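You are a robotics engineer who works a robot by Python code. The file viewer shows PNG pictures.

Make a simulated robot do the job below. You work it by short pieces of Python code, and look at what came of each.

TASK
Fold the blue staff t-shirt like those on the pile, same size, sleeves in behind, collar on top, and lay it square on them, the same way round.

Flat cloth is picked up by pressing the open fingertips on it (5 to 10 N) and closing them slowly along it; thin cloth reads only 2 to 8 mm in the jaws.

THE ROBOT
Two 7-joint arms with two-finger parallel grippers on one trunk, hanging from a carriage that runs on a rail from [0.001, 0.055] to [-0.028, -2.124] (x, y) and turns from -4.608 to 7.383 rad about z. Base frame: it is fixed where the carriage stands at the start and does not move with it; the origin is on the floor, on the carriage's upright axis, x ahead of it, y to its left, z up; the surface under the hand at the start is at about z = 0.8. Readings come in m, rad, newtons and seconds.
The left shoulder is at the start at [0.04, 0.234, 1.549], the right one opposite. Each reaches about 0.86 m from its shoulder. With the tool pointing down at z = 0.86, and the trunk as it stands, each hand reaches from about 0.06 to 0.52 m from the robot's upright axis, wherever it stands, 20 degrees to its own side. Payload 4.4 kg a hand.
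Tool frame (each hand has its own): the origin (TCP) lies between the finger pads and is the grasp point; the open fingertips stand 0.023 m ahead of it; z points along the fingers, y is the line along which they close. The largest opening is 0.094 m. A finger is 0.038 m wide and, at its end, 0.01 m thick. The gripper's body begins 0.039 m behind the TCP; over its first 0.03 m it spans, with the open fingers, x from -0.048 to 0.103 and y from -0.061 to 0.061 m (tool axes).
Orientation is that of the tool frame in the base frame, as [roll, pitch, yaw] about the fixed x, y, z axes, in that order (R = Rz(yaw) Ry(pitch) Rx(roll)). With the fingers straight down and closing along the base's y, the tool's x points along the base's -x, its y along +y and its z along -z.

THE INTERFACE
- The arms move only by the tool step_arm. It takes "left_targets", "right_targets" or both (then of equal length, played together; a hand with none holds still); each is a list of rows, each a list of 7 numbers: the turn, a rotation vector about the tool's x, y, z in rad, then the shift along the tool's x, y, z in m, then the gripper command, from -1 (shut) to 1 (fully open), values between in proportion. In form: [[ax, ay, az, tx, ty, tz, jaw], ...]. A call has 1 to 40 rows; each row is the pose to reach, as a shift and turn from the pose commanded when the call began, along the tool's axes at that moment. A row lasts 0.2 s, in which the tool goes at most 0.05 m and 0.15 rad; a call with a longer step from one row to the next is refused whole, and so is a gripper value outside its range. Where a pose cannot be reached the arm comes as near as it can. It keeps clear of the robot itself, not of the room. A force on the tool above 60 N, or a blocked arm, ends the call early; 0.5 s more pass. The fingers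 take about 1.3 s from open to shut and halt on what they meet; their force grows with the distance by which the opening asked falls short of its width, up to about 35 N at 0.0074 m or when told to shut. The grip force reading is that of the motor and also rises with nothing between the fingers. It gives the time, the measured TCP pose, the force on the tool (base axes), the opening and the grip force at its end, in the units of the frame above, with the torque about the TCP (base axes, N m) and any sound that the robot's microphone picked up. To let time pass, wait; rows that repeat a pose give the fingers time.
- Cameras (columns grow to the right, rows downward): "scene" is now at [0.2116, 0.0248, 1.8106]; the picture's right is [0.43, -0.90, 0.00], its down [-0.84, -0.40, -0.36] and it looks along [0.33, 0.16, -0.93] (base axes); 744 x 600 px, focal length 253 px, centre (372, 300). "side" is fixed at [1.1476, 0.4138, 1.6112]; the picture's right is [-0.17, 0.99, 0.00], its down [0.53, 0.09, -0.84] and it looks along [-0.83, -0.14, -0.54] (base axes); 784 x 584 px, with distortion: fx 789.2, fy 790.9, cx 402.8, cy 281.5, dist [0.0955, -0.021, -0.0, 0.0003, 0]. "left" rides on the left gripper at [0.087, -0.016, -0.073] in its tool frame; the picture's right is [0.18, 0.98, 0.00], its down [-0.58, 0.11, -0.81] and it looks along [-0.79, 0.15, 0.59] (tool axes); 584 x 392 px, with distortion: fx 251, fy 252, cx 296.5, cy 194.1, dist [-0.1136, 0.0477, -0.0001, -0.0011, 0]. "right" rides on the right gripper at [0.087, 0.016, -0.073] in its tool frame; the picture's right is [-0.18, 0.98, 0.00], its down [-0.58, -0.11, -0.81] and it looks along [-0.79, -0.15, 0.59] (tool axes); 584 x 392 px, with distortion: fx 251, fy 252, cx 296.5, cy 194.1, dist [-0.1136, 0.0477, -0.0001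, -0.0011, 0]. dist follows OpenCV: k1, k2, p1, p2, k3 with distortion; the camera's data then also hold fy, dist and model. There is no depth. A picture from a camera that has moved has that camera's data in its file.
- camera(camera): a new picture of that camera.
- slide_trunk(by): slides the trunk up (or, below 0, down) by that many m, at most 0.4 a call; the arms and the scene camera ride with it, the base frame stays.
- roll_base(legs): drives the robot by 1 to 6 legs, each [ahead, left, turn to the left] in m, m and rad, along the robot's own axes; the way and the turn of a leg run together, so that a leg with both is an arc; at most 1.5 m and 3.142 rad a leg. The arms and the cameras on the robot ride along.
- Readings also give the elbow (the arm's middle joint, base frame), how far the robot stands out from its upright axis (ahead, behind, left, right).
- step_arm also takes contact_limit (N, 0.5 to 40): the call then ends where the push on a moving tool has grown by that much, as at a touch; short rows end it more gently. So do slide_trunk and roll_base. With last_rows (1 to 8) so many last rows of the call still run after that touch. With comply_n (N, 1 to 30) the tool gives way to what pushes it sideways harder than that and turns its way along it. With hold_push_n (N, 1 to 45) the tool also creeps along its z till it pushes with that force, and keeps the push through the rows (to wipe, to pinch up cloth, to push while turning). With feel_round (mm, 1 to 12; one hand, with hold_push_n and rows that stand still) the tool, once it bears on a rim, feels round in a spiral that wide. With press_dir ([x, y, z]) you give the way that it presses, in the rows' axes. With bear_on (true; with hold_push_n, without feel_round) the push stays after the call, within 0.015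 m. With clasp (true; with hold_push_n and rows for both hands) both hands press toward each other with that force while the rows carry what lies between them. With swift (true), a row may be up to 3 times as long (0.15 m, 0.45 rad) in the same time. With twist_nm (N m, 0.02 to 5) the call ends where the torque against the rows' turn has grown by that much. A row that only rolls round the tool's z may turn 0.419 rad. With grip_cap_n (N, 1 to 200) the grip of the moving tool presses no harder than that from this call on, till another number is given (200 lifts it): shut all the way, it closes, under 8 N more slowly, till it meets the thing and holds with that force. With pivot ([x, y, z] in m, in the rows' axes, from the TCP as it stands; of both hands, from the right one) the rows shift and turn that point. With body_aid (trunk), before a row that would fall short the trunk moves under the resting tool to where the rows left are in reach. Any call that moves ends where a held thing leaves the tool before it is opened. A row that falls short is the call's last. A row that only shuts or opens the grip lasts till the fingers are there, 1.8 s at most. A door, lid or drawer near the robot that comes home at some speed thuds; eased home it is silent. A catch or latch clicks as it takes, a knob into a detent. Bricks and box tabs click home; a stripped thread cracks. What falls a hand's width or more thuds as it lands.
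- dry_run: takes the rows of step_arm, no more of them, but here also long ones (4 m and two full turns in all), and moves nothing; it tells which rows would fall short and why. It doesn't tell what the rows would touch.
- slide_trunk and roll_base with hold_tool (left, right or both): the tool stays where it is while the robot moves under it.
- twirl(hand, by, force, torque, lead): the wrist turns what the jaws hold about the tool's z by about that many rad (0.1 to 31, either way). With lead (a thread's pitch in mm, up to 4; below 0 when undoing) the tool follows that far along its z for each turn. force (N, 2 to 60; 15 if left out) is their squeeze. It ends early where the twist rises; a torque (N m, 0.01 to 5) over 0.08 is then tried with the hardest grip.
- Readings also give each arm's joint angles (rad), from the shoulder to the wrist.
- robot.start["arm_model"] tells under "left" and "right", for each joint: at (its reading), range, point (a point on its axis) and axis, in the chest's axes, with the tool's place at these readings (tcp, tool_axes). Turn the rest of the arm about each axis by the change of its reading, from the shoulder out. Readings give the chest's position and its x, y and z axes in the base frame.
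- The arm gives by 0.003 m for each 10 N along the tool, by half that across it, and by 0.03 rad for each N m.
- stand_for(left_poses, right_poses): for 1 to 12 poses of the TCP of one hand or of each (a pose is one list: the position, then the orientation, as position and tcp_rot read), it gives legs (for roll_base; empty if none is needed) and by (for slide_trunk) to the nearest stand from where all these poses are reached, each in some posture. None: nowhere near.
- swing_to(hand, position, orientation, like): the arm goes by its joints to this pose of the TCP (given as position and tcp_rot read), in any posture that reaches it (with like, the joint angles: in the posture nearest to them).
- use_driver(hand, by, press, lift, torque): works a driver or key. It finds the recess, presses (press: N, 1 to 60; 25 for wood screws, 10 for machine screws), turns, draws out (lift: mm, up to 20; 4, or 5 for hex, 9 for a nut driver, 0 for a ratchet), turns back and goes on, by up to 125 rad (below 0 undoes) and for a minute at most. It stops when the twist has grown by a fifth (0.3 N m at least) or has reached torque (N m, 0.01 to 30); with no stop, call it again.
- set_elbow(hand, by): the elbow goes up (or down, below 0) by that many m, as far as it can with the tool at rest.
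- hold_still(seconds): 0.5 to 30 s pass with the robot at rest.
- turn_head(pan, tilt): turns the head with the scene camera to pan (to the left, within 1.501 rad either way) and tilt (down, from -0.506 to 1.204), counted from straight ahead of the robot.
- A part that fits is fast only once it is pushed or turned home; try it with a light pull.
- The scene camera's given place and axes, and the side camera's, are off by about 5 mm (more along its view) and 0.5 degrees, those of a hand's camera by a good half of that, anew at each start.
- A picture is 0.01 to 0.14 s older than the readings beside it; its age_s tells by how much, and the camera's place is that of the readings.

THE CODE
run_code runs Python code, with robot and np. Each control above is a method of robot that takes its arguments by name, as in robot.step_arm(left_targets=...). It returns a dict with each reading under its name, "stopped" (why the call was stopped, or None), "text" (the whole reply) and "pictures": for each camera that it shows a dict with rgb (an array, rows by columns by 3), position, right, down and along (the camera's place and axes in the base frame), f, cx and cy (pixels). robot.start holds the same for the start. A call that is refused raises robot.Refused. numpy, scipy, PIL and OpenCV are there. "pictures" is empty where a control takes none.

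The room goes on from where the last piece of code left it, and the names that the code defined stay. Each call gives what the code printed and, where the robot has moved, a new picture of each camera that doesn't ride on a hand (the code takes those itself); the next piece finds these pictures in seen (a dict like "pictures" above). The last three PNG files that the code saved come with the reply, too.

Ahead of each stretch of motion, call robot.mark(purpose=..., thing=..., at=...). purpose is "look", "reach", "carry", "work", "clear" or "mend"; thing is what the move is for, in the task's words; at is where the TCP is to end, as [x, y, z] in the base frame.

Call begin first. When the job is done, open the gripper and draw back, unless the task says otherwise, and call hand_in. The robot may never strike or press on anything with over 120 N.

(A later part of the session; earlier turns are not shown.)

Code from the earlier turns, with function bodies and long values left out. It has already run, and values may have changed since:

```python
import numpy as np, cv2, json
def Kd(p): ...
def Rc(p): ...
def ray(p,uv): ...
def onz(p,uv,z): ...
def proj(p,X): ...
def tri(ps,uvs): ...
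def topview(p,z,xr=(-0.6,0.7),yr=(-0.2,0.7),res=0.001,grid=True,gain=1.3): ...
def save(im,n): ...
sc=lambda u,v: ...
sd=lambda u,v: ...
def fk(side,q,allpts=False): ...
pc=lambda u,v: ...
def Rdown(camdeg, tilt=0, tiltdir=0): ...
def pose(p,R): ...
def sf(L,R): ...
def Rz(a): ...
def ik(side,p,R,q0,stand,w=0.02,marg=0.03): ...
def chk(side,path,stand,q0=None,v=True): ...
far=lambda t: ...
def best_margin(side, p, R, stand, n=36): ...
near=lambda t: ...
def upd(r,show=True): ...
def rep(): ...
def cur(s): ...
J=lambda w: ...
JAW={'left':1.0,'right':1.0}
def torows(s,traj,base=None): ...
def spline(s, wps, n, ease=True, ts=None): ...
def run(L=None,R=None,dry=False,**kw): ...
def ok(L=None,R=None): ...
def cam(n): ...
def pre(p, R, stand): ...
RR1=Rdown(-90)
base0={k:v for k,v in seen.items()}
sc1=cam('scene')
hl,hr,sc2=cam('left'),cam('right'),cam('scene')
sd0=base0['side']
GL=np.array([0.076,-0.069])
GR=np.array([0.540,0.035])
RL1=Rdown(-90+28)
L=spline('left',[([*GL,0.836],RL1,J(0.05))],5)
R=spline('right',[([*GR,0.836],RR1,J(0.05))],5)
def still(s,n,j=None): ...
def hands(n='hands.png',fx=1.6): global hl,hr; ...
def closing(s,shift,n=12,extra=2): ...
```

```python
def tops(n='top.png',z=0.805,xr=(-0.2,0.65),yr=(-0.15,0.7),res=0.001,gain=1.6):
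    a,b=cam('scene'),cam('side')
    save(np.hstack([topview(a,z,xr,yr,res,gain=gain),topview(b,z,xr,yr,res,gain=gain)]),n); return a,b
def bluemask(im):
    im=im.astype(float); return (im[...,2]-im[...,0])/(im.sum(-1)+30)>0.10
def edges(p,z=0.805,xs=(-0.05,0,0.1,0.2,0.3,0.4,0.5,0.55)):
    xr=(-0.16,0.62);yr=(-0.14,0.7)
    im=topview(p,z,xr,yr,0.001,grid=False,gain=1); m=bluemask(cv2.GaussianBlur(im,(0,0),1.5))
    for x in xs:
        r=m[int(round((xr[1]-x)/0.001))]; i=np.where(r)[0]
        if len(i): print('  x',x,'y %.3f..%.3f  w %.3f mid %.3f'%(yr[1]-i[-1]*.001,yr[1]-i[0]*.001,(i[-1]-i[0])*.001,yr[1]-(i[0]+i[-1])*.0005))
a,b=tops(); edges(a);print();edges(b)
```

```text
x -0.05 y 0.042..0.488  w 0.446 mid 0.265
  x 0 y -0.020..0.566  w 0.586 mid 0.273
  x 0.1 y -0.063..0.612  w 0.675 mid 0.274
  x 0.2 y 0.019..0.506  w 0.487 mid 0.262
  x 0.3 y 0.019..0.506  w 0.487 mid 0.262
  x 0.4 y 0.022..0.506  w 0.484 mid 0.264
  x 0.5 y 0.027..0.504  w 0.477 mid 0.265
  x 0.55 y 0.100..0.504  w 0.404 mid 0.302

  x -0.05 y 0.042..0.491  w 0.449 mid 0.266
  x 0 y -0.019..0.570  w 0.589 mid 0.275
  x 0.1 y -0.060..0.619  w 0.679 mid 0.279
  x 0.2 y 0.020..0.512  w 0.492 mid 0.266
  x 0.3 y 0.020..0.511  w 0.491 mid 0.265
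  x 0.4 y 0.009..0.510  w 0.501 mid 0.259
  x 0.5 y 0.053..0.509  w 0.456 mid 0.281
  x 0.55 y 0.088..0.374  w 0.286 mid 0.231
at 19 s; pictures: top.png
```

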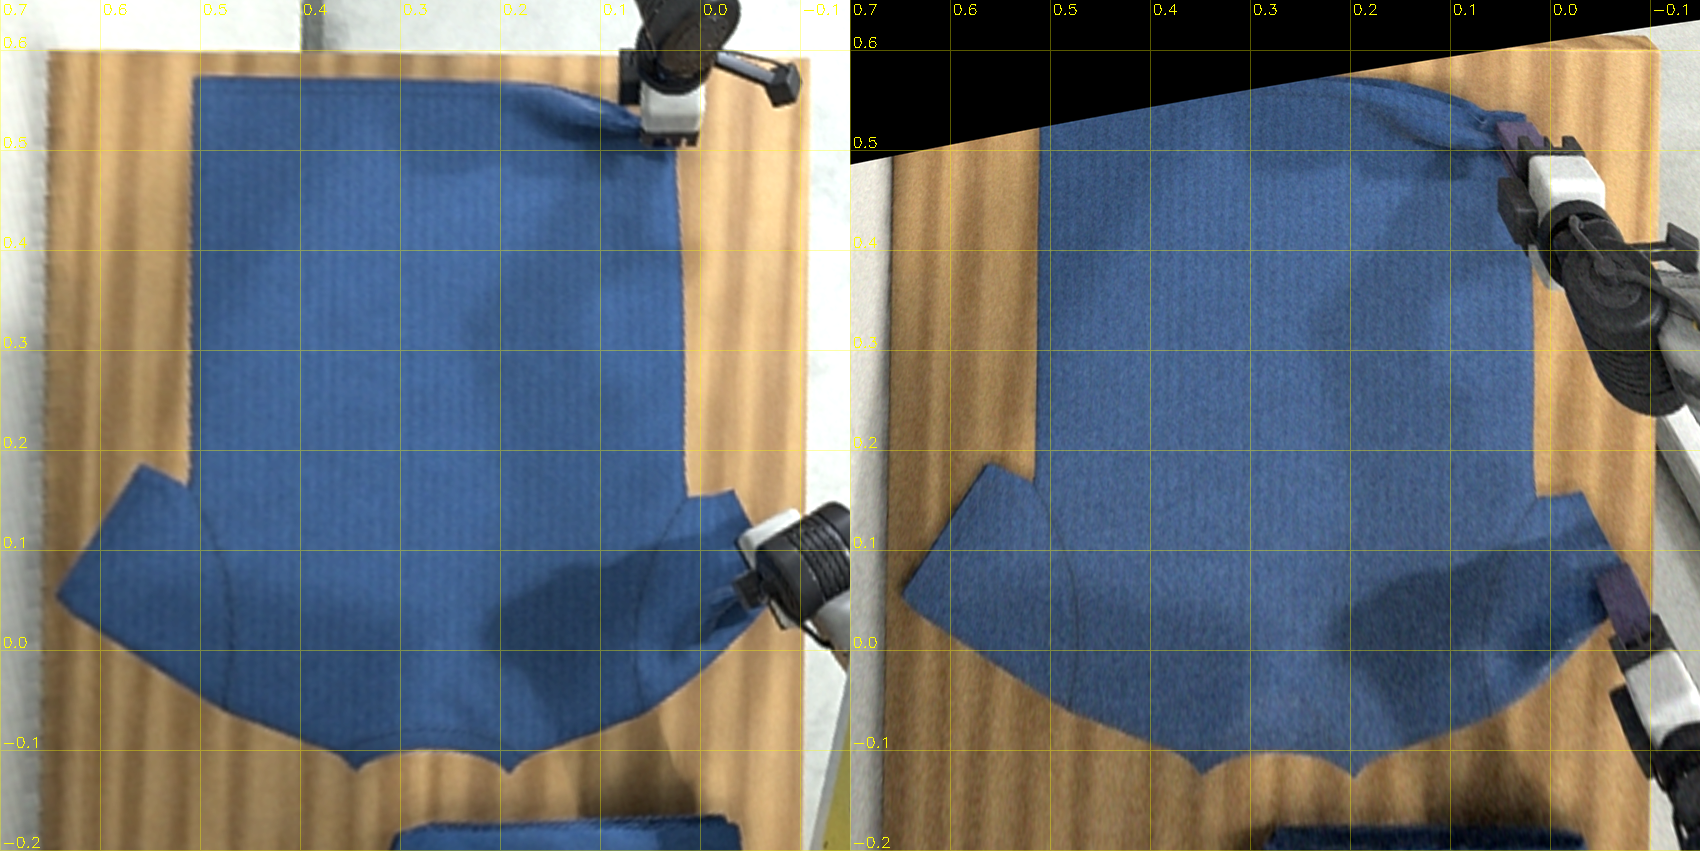

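```python
def arc(p0,p1,H,Rf,th0,th1,n,j=-1,ease=True):
    out=[]
    for i in range(1,n+1):
        u=i/n
        if ease: u=0.5*u+0.5*(3*u*u-2*u**3)
        th=np.radians(th0+(th1-th0)*u); s=(1-np.cos(th))/2
        s=0.6*s+0.4*th/np.pi
        p=np.array(p0)+(np.array(p1)-np.array(p0))*s; p[2]+=H*np.sin(th)
        out.append((p,Rf(th/np.pi),j))
    return out
ss=lambda u,a,b: (lambda t:3*t*t-2*t**3)(np.clip((u-a)/(b-a),0,1))
pL0,pR0=cur('left')[0],cur('right')[0]
pL1=np.array([0.078,0.315,0.846]); pR1=np.array([0.523,0.215,0.844])
def RfL(u):
    az=-62-50*ss(u,0.1,0.9); return Rdown(az,35*ss(u,0.45,1),az)
def RfR(u): return Rdown(-90,38*ss(u,0.3,1),-90)
L=arc(pL0,pL1,0.16,RfL,0,180,30); R=arc(pR0,pR1,0.078,RfR,0,180,30)
if ok(L,R):
    robot.mark(purpose='work',thing='near side and sleeve of the blue t-shirt',at=list(map(float,pL1)))
    run(arc(pL0,pL1,0.16,RfL,0,110,18),arc(pR0,pR1,0.078,RfR,0,110,18))
    hands(); tops()
```

```text
dry: every row is in reach
stopped: None t 24.1 base [-0.001, -0.1075, 1.356] chest [-0.0016, -0.1091, 1.3695]
  left [0.0774, 0.1789, 0.9859] [3.135, -0.124, -1.696] F [-0.1, -0.1, -0.4] open 0.0039 grip 35.1 q [0.92, 0.291, -1.597, 1.993, 1.037, -1.611, 1.785] elb [-0.235, 0.282, 1.146]
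  right [0.5213, 0.1517, 0.9078] [3.136, -0.284, -1.567] F [-0.4, -0.2, -0.5] open 0.0039 grip 13.7 q [0.349, 1.068, -0.819, 1.635, 1.11, -1.501, 0.215] elb [0.565, -0.102, 1.188]
at 25 s; pictures: scene, side, hands.png, top.png
```

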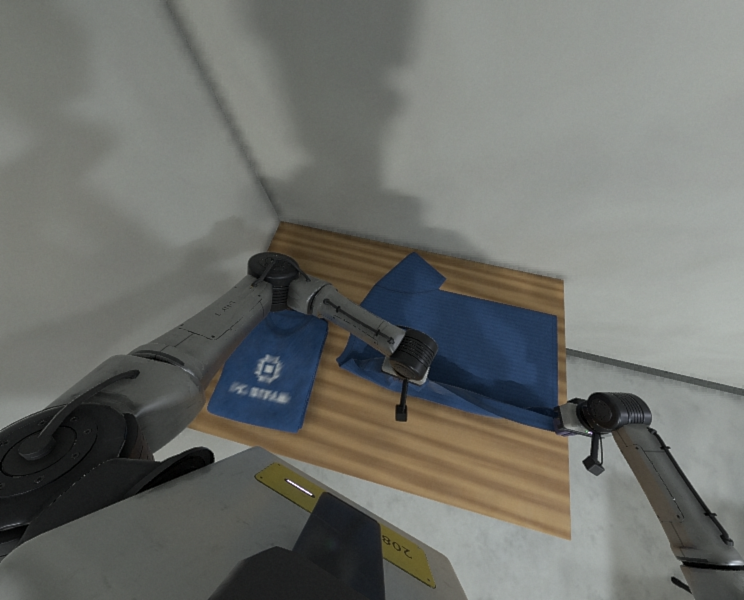

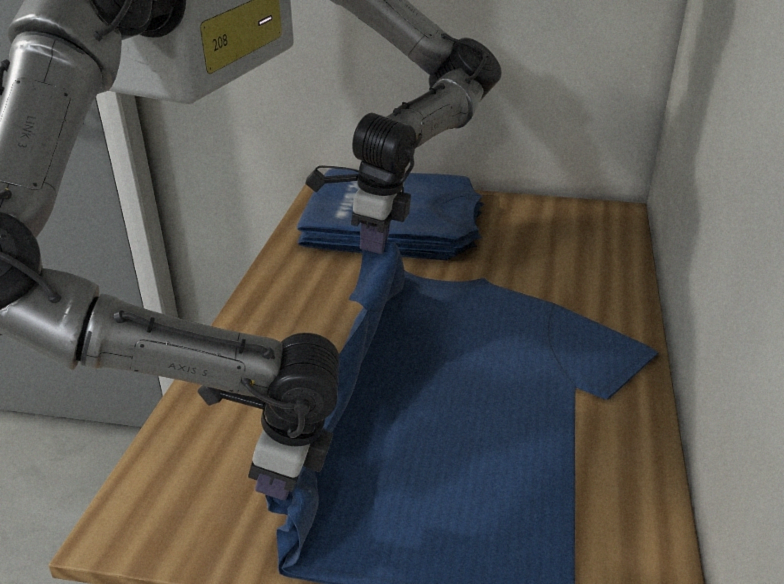

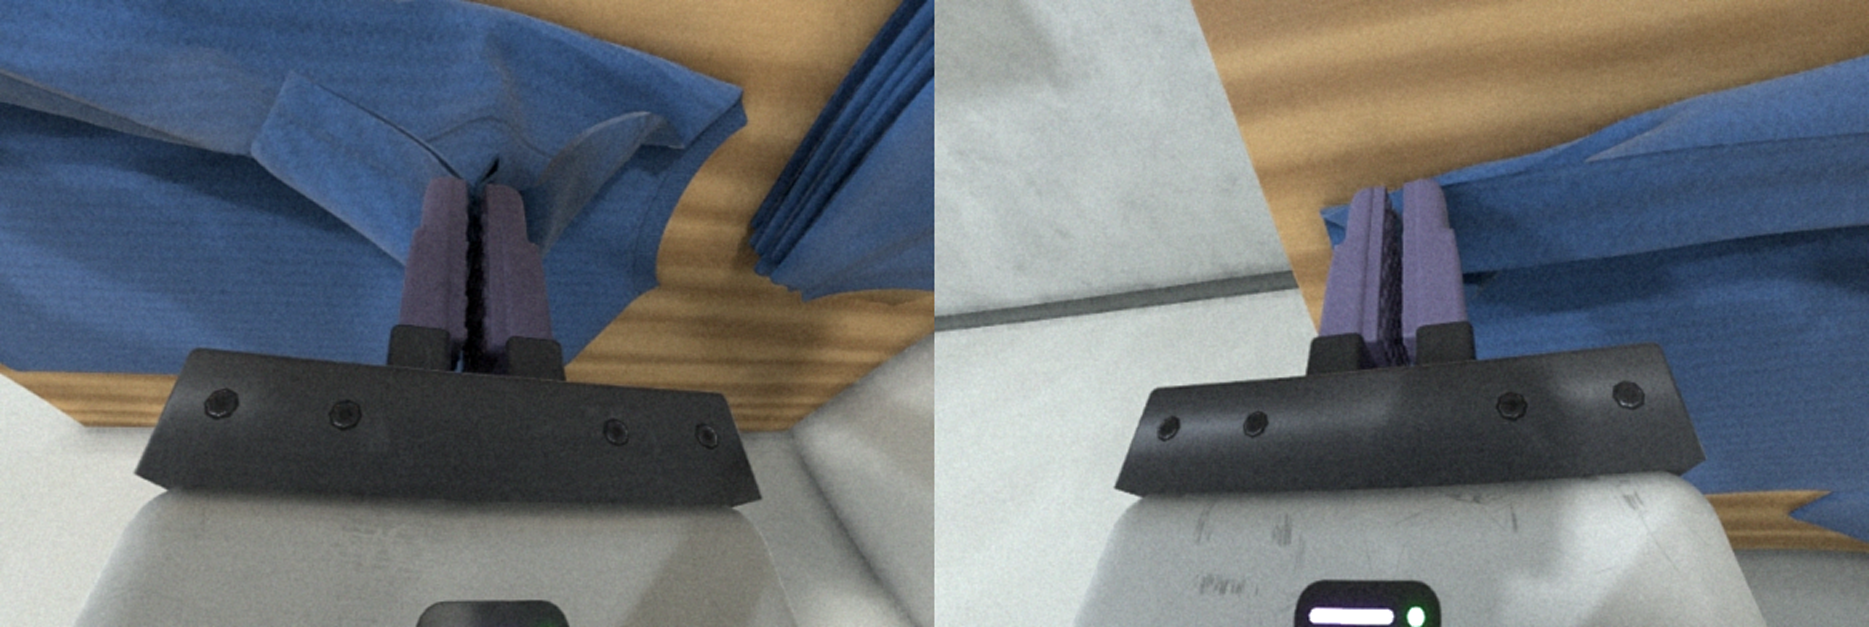

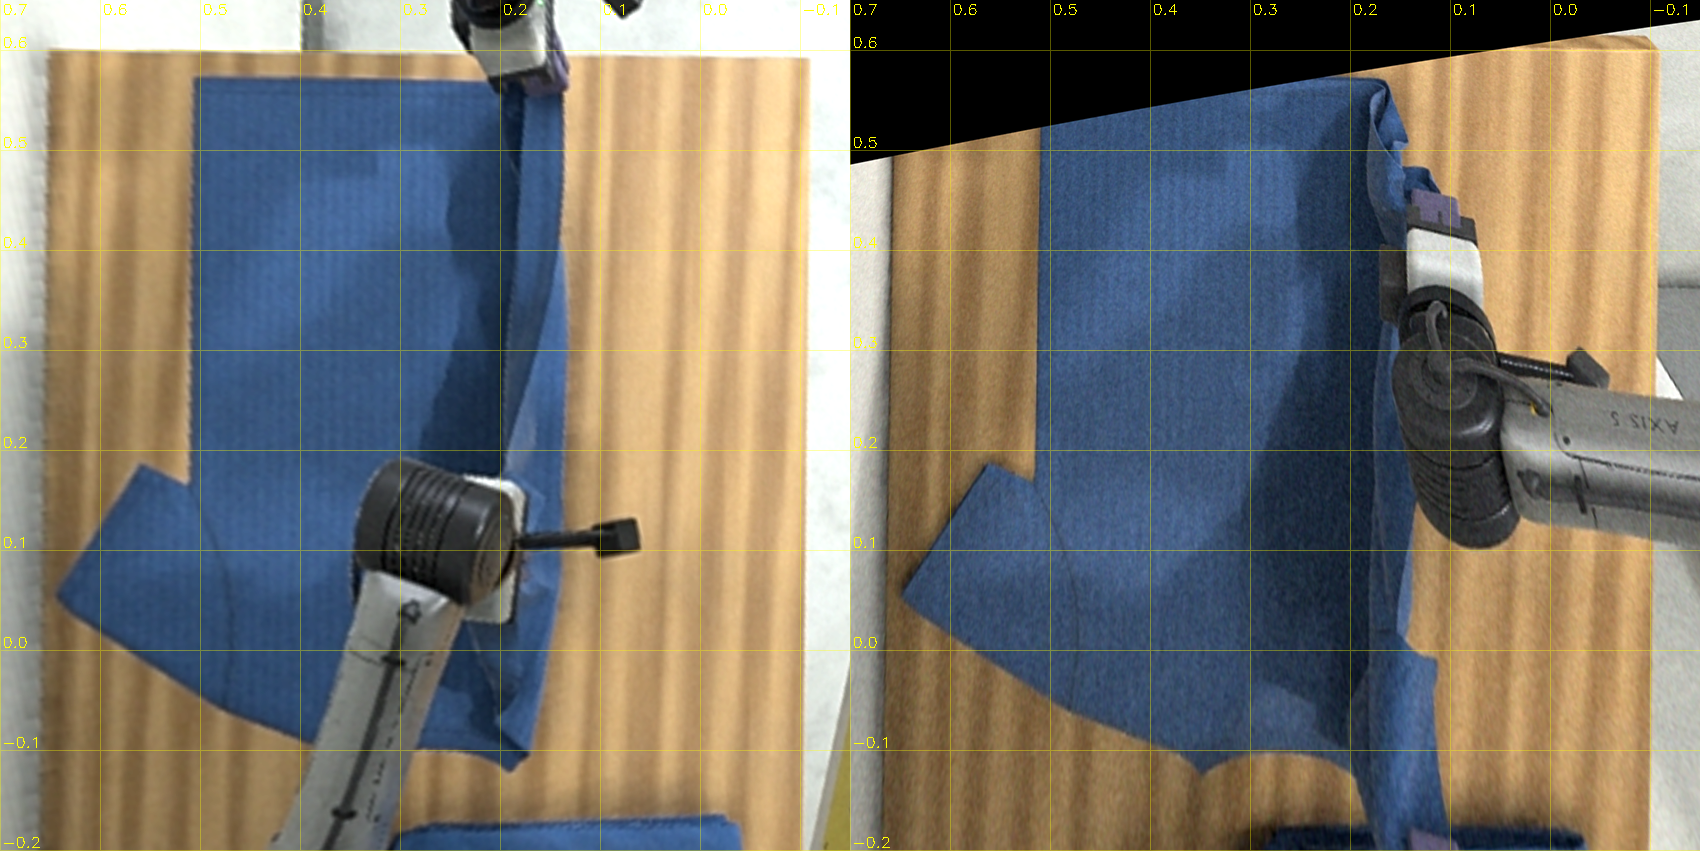

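```python
run(arc(pL0,pL1,0.16,RfL,110,172,14),arc(pR0,pR1,0.078,RfR,110,172,14))
hands(); a,b=tops(); edges(a)
```

```text
stopped: None t 28.1 base [-0.001, -0.1076, 1.356] chest [-0.0016, -0.1091, 1.3699]
  left [0.0779, 0.3063, 0.8676] [3.142, -0.595, -1.955] F [0.6, 0.8, -0.3] open 0.0039 grip 35.1 q [0.902, 0.086, -1.559, 1.002, 1.445, -1.607, 0.777] elb [-0.16, 0.269, 1.137]
  right [0.523, 0.2113, 0.8545] [-3.135, -0.655, -1.576] F [-1.4, 0.8, -2.3] open 0.0039 grip 13.0 q [0.632, 0.695, -0.979, 0.993, 1.023, -1.789, -0.007] elb [0.492, 0.022, 1.135]
  x -0.05 y 0.169..0.397  w 0.228 mid 0.283
  x 0 y 0.166..0.566  w 0.400 mid 0.366
  x 0.1 y 0.157..0.612  w 0.455 mid 0.384
  x 0.2 y 0.154..0.506  w 0.352 mid 0.330
  x 0.3 y 0.152..0.505  w 0.353 mid 0.328
  x 0.4 y 0.152..0.505  w 0.353 mid 0.328
  x 0.5 y 0.161..0.504  w 0.343 mid 0.332
  x 0.55 y 0.168..0.503  w 0.335 mid 0.335
at 28 s; pictures: scene, side, hands.png, top.png
```

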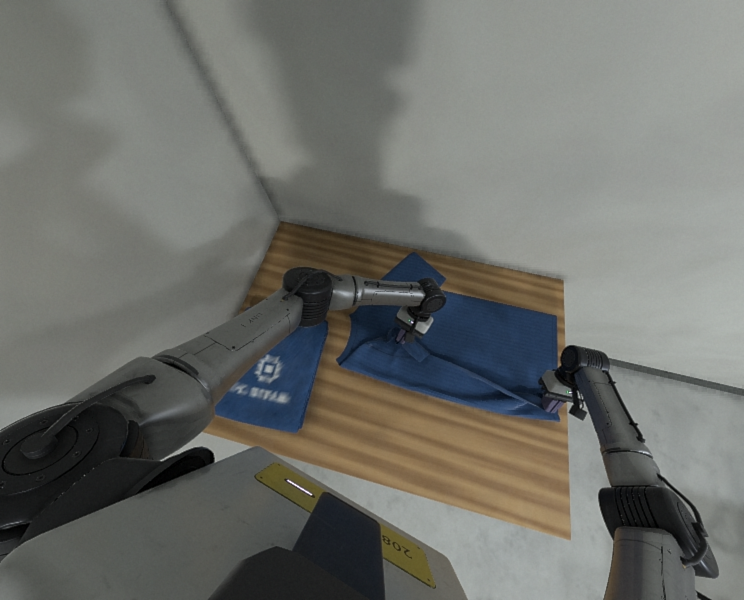

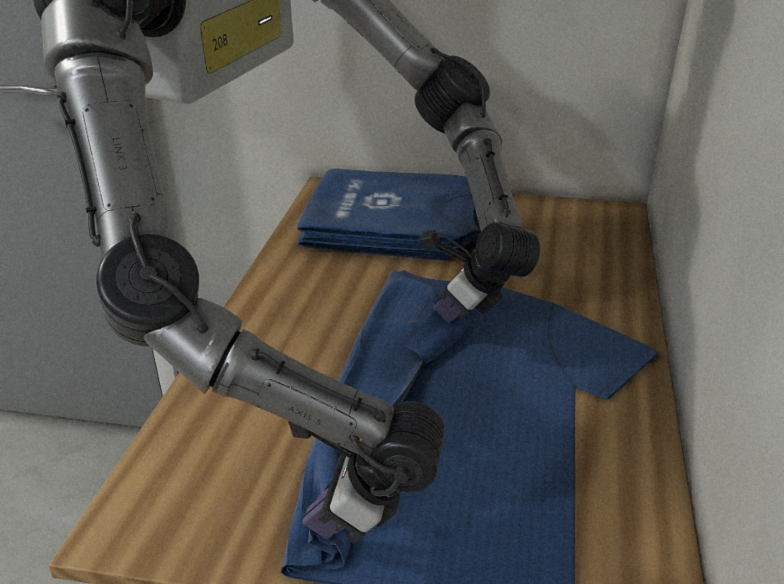

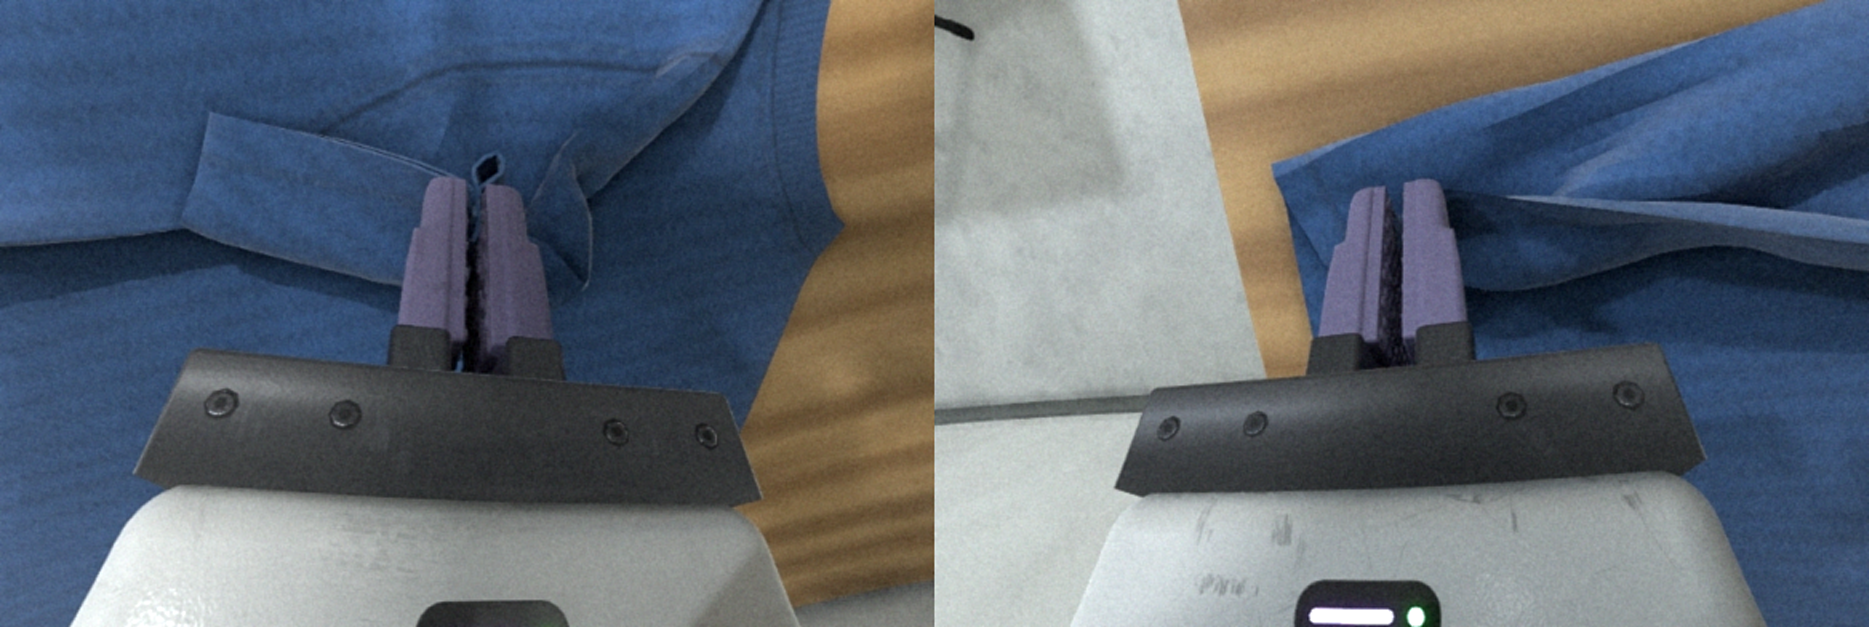

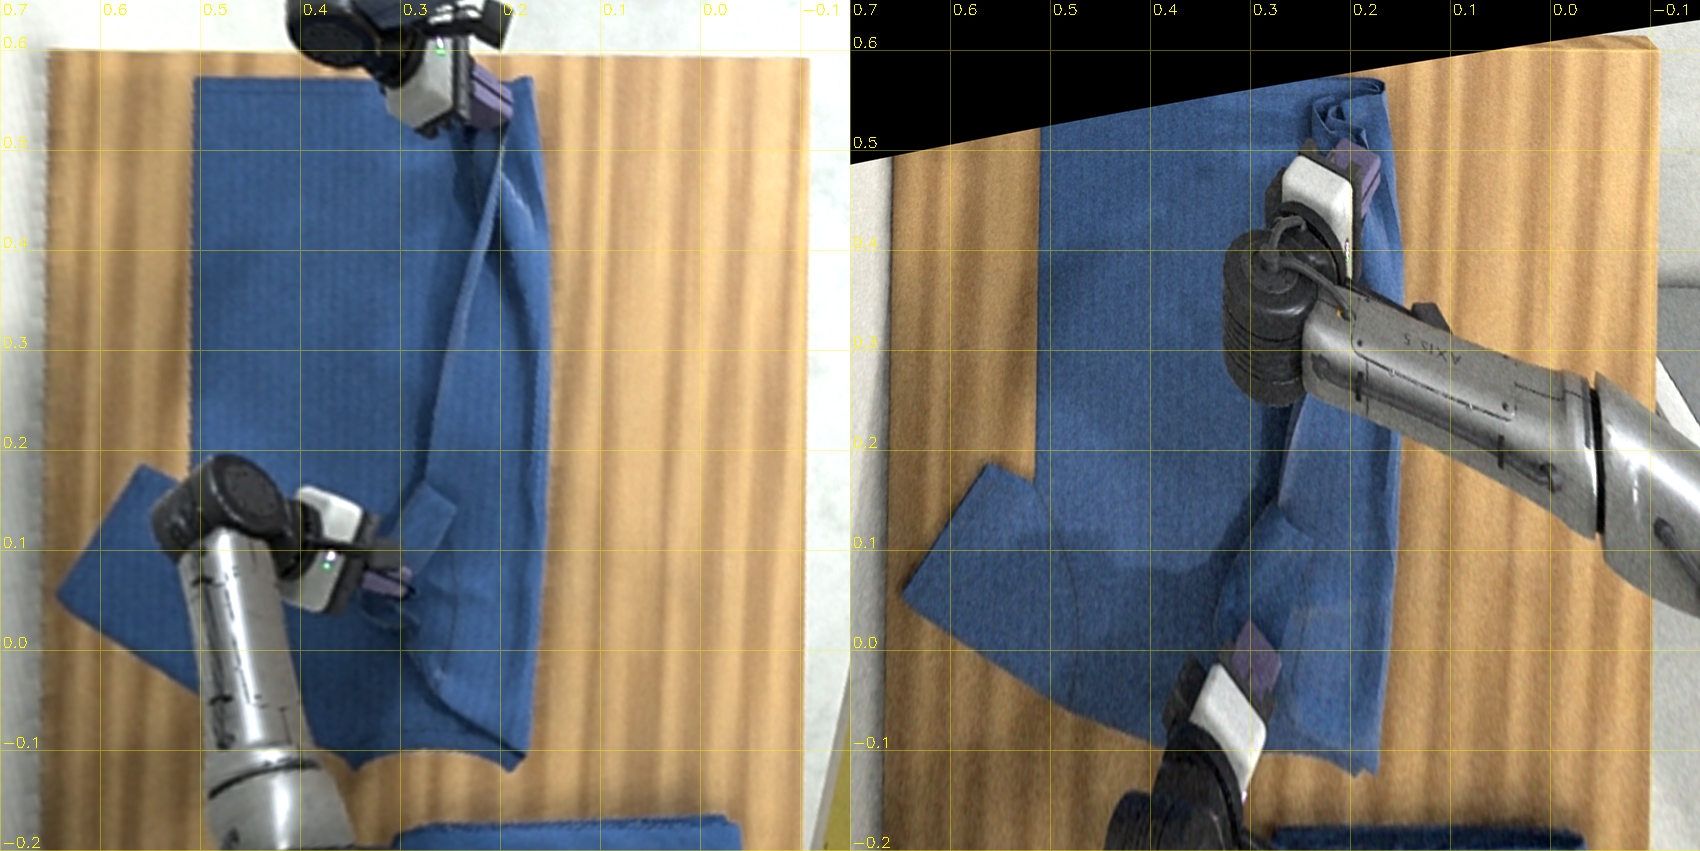

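```python
def crop(p,box,f=4,gain=1.5):
    u0,v0,u1,v1=box
    return cv2.resize(np.clip(p['rgb'][v0:v1,u0:u1].astype(float)*gain,0,255).astype(np.uint8),None,fx=f,fy=f,interpolation=cv2.INTER_CUBIC)
def avg(n,k=4):
    ps=[cam(n) for _ in range(k)]; p=dict(ps[0]); p['rgb']=np.mean([q['rgb'] for q in ps],0).astype(np.uint8); return p
b=avg('side')
save(np.hstack([crop(b,(260,450,400,584),6,1.8),crop(b,(370,260,510,394),6,1.8)]),'c.png')
for st in[(-0.109,77.7,1.37),(0.05,77.7,1.37),(0.05,77.7,1.32)]:
    for t in(45,55,65,75,85):
        print(st,t,'L %.2f'%best_margin('left',[0.06,0.265,0.865],Rdown(-105,t,-105),st)[0],'R %.2f'%best_margin('right',[0.53,0.175,0.86],Rdown(-90,t,-90),st)[0],'Rapex %.2f'%best_margin('right',[0.53,0.12,0.89],Rdown(-90,t,-90),st)[0],'Lapex %.2f'%best_margin('left',[0.06,0.13,0.96],Rdown(-95,t,-95),st)[0])
```

```text
(-0.109, 77.7, 1.37) 45 L 0.51 R 0.51 Rapex 0.50 Lapex 0.71
(-0.109, 77.7, 1.37) 55 L 0.33 R 0.31 Rapex 0.41 Lapex 0.68
(-0.109, 77.7, 1.37) 65 L 0.08 R 0.07 Rapex 0.32 Lapex 0.66
(-0.109, 77.7, 1.37) 75 L -0.16 R -0.17 Rapex 0.34 Lapex 0.53
(-0.109, 77.7, 1.37) 85 L -0.38 R -0.38 Rapex 0.16 Lapex 0.41
(0.05, 77.7, 1.37) 45 L 0.60 R 0.63 Rapex 0.38 Lapex 0.49
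(0.05, 77.7, 1.37) 55 L 0.56 R 0.52 Rapex 0.49 Lapex 0.57
(0.05, 77.7, 1.37) 65 L 0.51 R 0.41 Rapex 0.39 Lapex 0.66
(0.05, 77.7, 1.37) 75 L 0.45 R 0.32 Rapex 0.31 Lapex 0.66
(0.05, 77.7, 1.37) 85 L 0.34 R 0.33 Rapex 0.28 Lapex 0.63
(0.05, 77.7, 1.32) 45 L 0.63 R 0.56 Rapex 0.31 Lapex 0.38
(0.05, 77.7, 1.32) 55 L 0.60 R 0.44 Rapex 0.30 Lapex 0.45
(0.05, 77.7, 1.32) 65 L 0.55 R 0.35 Rapex 0.34 Lapex 0.52
(0.05, 77.7, 1.32) 75 L 0.50 R 0.27 Rapex 0.28 Lapex 0.60
(0.05, 77.7, 1.32) 85 L 0.36 R 0.27 Rapex 0.24 Lapex 0.66
at 28 s; pictures: c.png
```

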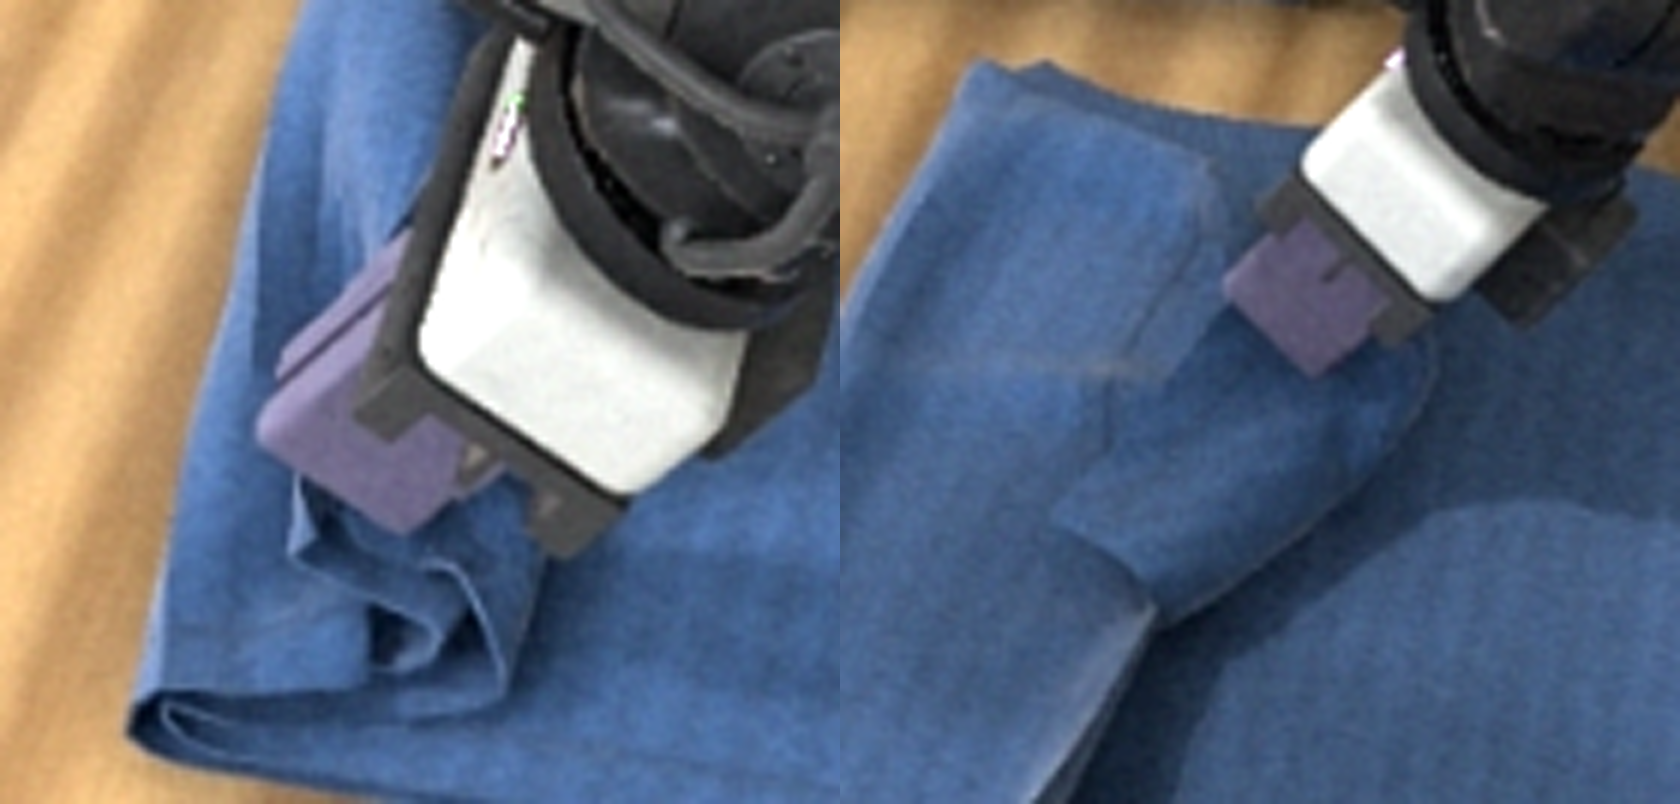

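```python
L=spline('left',[([0.076,0.22,0.935],Rdown(-104,48,-104),-1),([0.074,0.115,0.935],Rdown(-95,58,-95),-1)],16)
R=spline('right',[([0.523,0.17,0.884],Rdown(-90,50,-90),-1),([0.523,0.108,0.876],Rdown(-90,60,-90),-1)],16)
if ok(L,R):
    robot.mark(purpose='mend',thing='near fold line of the blue t-shirt',at=[0.074,0.115,0.935])
    run(L,R); hands(); a,b=tops(); edges(a)
```

```text
dry: every row is in reach
stopped: None t 32.0 base [-0.001, -0.1075, 1.356] chest [-0.0017, -0.1089, 1.3699]
  left [0.074, 0.1163, 0.9359] [3.135, -1.023, -1.653] F [0.8, 1.0, -1.5] open 0.0039 grip 35.7 q [0.691, 0.253, -1.475, 1.571, 1.733, -1.593, 1.405] elb [-0.2331, 0.227, 1.086]
  right [0.5236, 0.1079, 0.8758] [3.133, -1.047, -1.566] F [-4.1, 3.0, -4.3] open 0.0039 grip 13.8 q [0.731, 0.855, -1.449, 1.138, 1.389, -1.918, 0.12] elb [0.531, 0.002, 1.172]
  x -0.05 y 0.166..0.487  w 0.321 mid 0.326
  x 0 y 0.142..0.566  w 0.424 mid 0.354
  x 0.1 y 0.087..0.612  w 0.525 mid 0.349
  x 0.2 y 0.111..0.506  w 0.395 mid 0.308
  x 0.3 y 0.098..0.505  w 0.407 mid 0.301
  x 0.4 y 0.089..0.505  w 0.416 mid 0.297
  x 0.5 y 0.086..0.503  w 0.417 mid 0.294
  x 0.55 y 0.213..0.503  w 0.290 mid 0.358
at 33 s; pictures: scene, side, hands.png, top.png
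```

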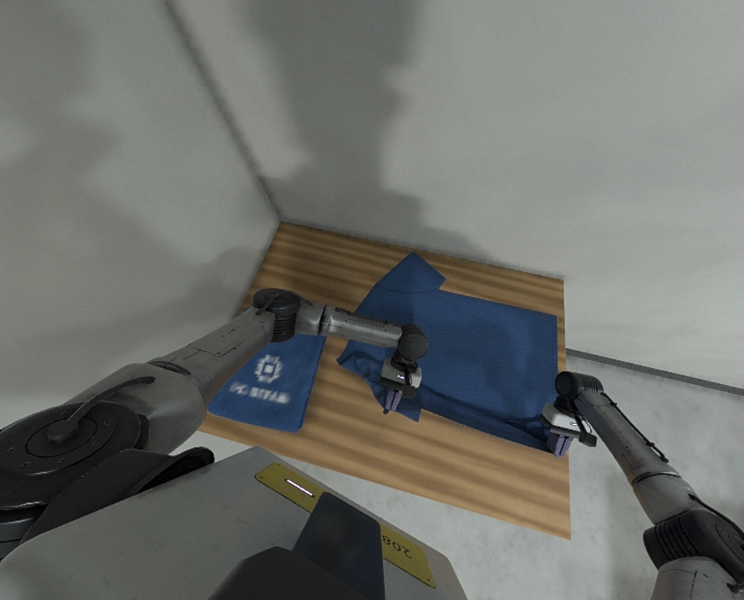

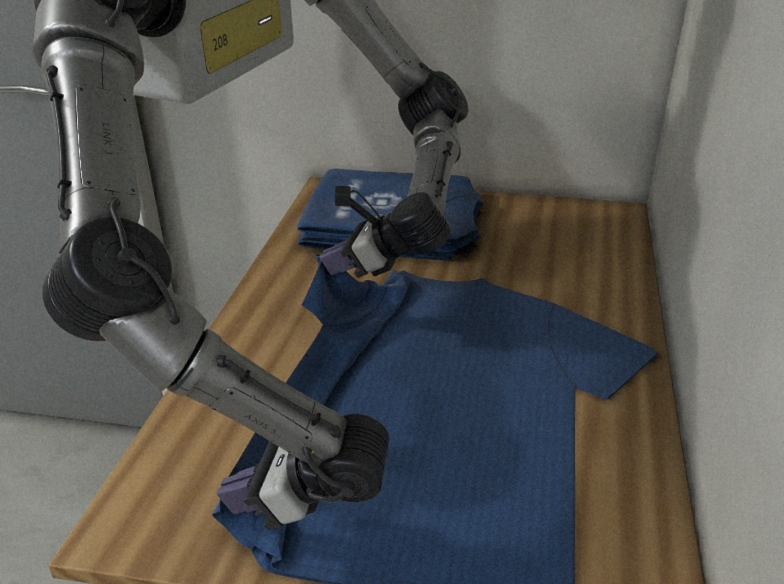

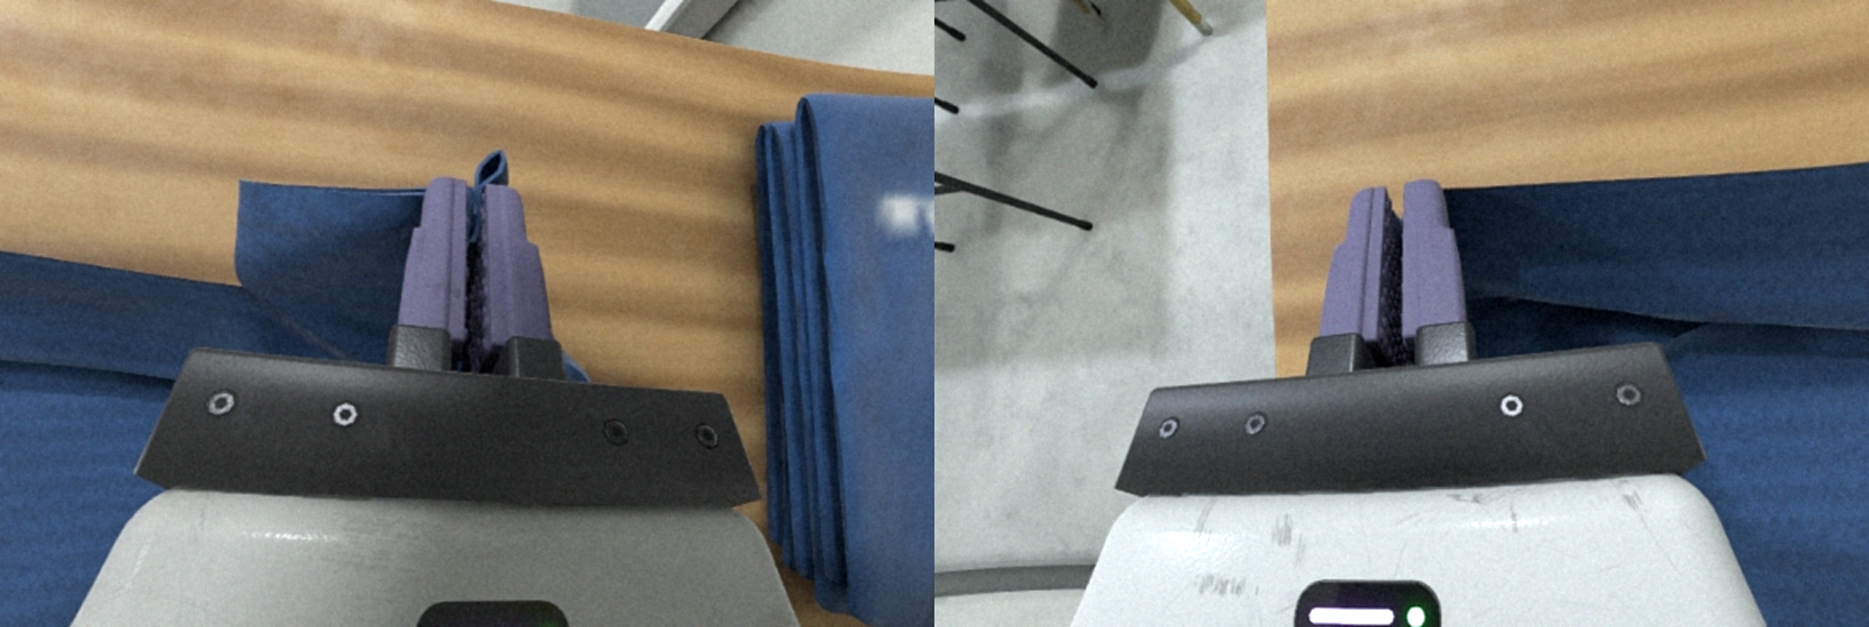

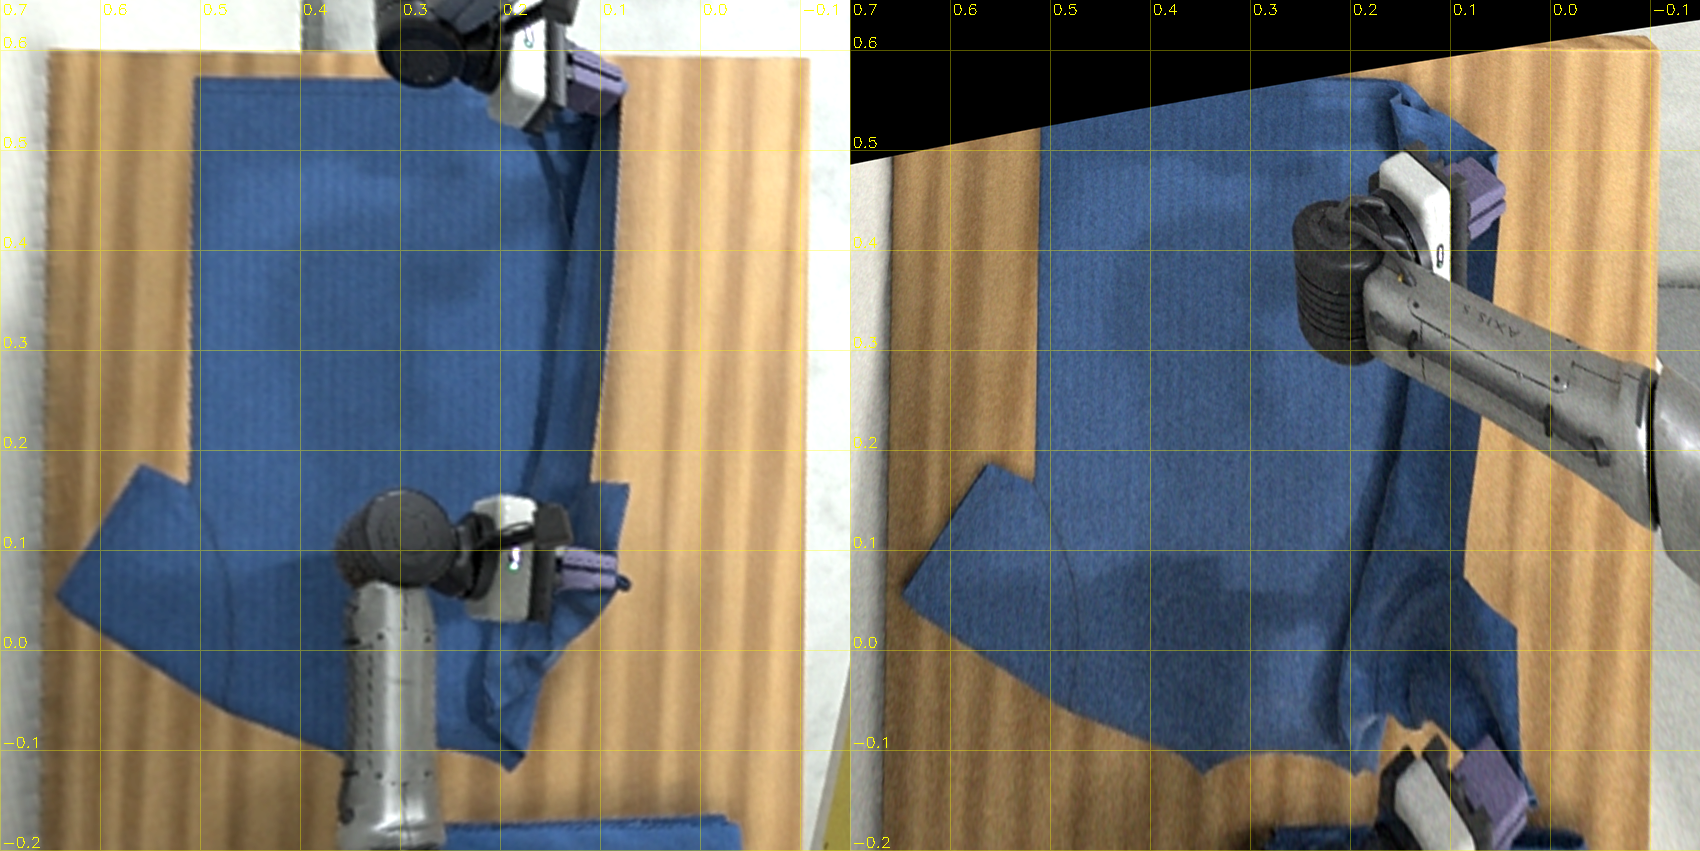

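```python
L=spline('left',[([0.075,-0.01,0.90],Rdown(-80,45,-80),-1),([0.076,-0.122,0.862],Rdown(-68,30,-68),-1)],18)
R=spline('right',[([0.523,0.045,0.862],Rdown(-90,48,-90),-1),([0.523,-0.022,0.852],Rdown(-90,35,-90),-1)],18)
if ok(L,R):
    run(L,R); hands(); a,b=tops(yr=(-0.2,0.65)); edges(a)
```

```text
dry: every row is in reach
stopped: None t 37.1 base [-0.001, -0.1075, 1.356] chest [-0.0016, -0.1089, 1.3702]
  left [0.076, -0.1216, 0.8615] [-3.135, -0.524, -1.189] F [1.2, 1.1, 0.2] open 0.0039 grip 34.6 q [0.274, 0.227, -1.775, 1.916, 0.586, -1.253, 2.344] elb [-0.255, 0.084, 1.011]
  right [0.523, -0.022, 0.8513] [-3.142, -0.611, -1.571] F [-2.6, 1.0, -2.2] open 0.0039 grip 13.9 q [0.44, 1.241, -1.403, 1.669, 1.25, -1.311, 0.3] elb [0.587, -0.127, 1.236]
  x -0.05 y -0.008..0.409  w 0.417 mid 0.200
  x 0 y -0.024..0.489  w 0.513 mid 0.232
  x 0.1 y -0.062..0.549  w 0.611 mid 0.243
  x 0.2 y -0.052..0.437  w 0.489 mid 0.192
  x 0.3 y -0.052..0.436  w 0.488 mid 0.192
  x 0.4 y -0.051..0.435  w 0.486 mid 0.192
  x 0.5 y -0.049..0.433  w 0.482 mid 0.192
  x 0.55 y 0.046..0.431  w 0.385 mid 0.238
at 38 s; pictures: scene, side, hands.png, top.png
```

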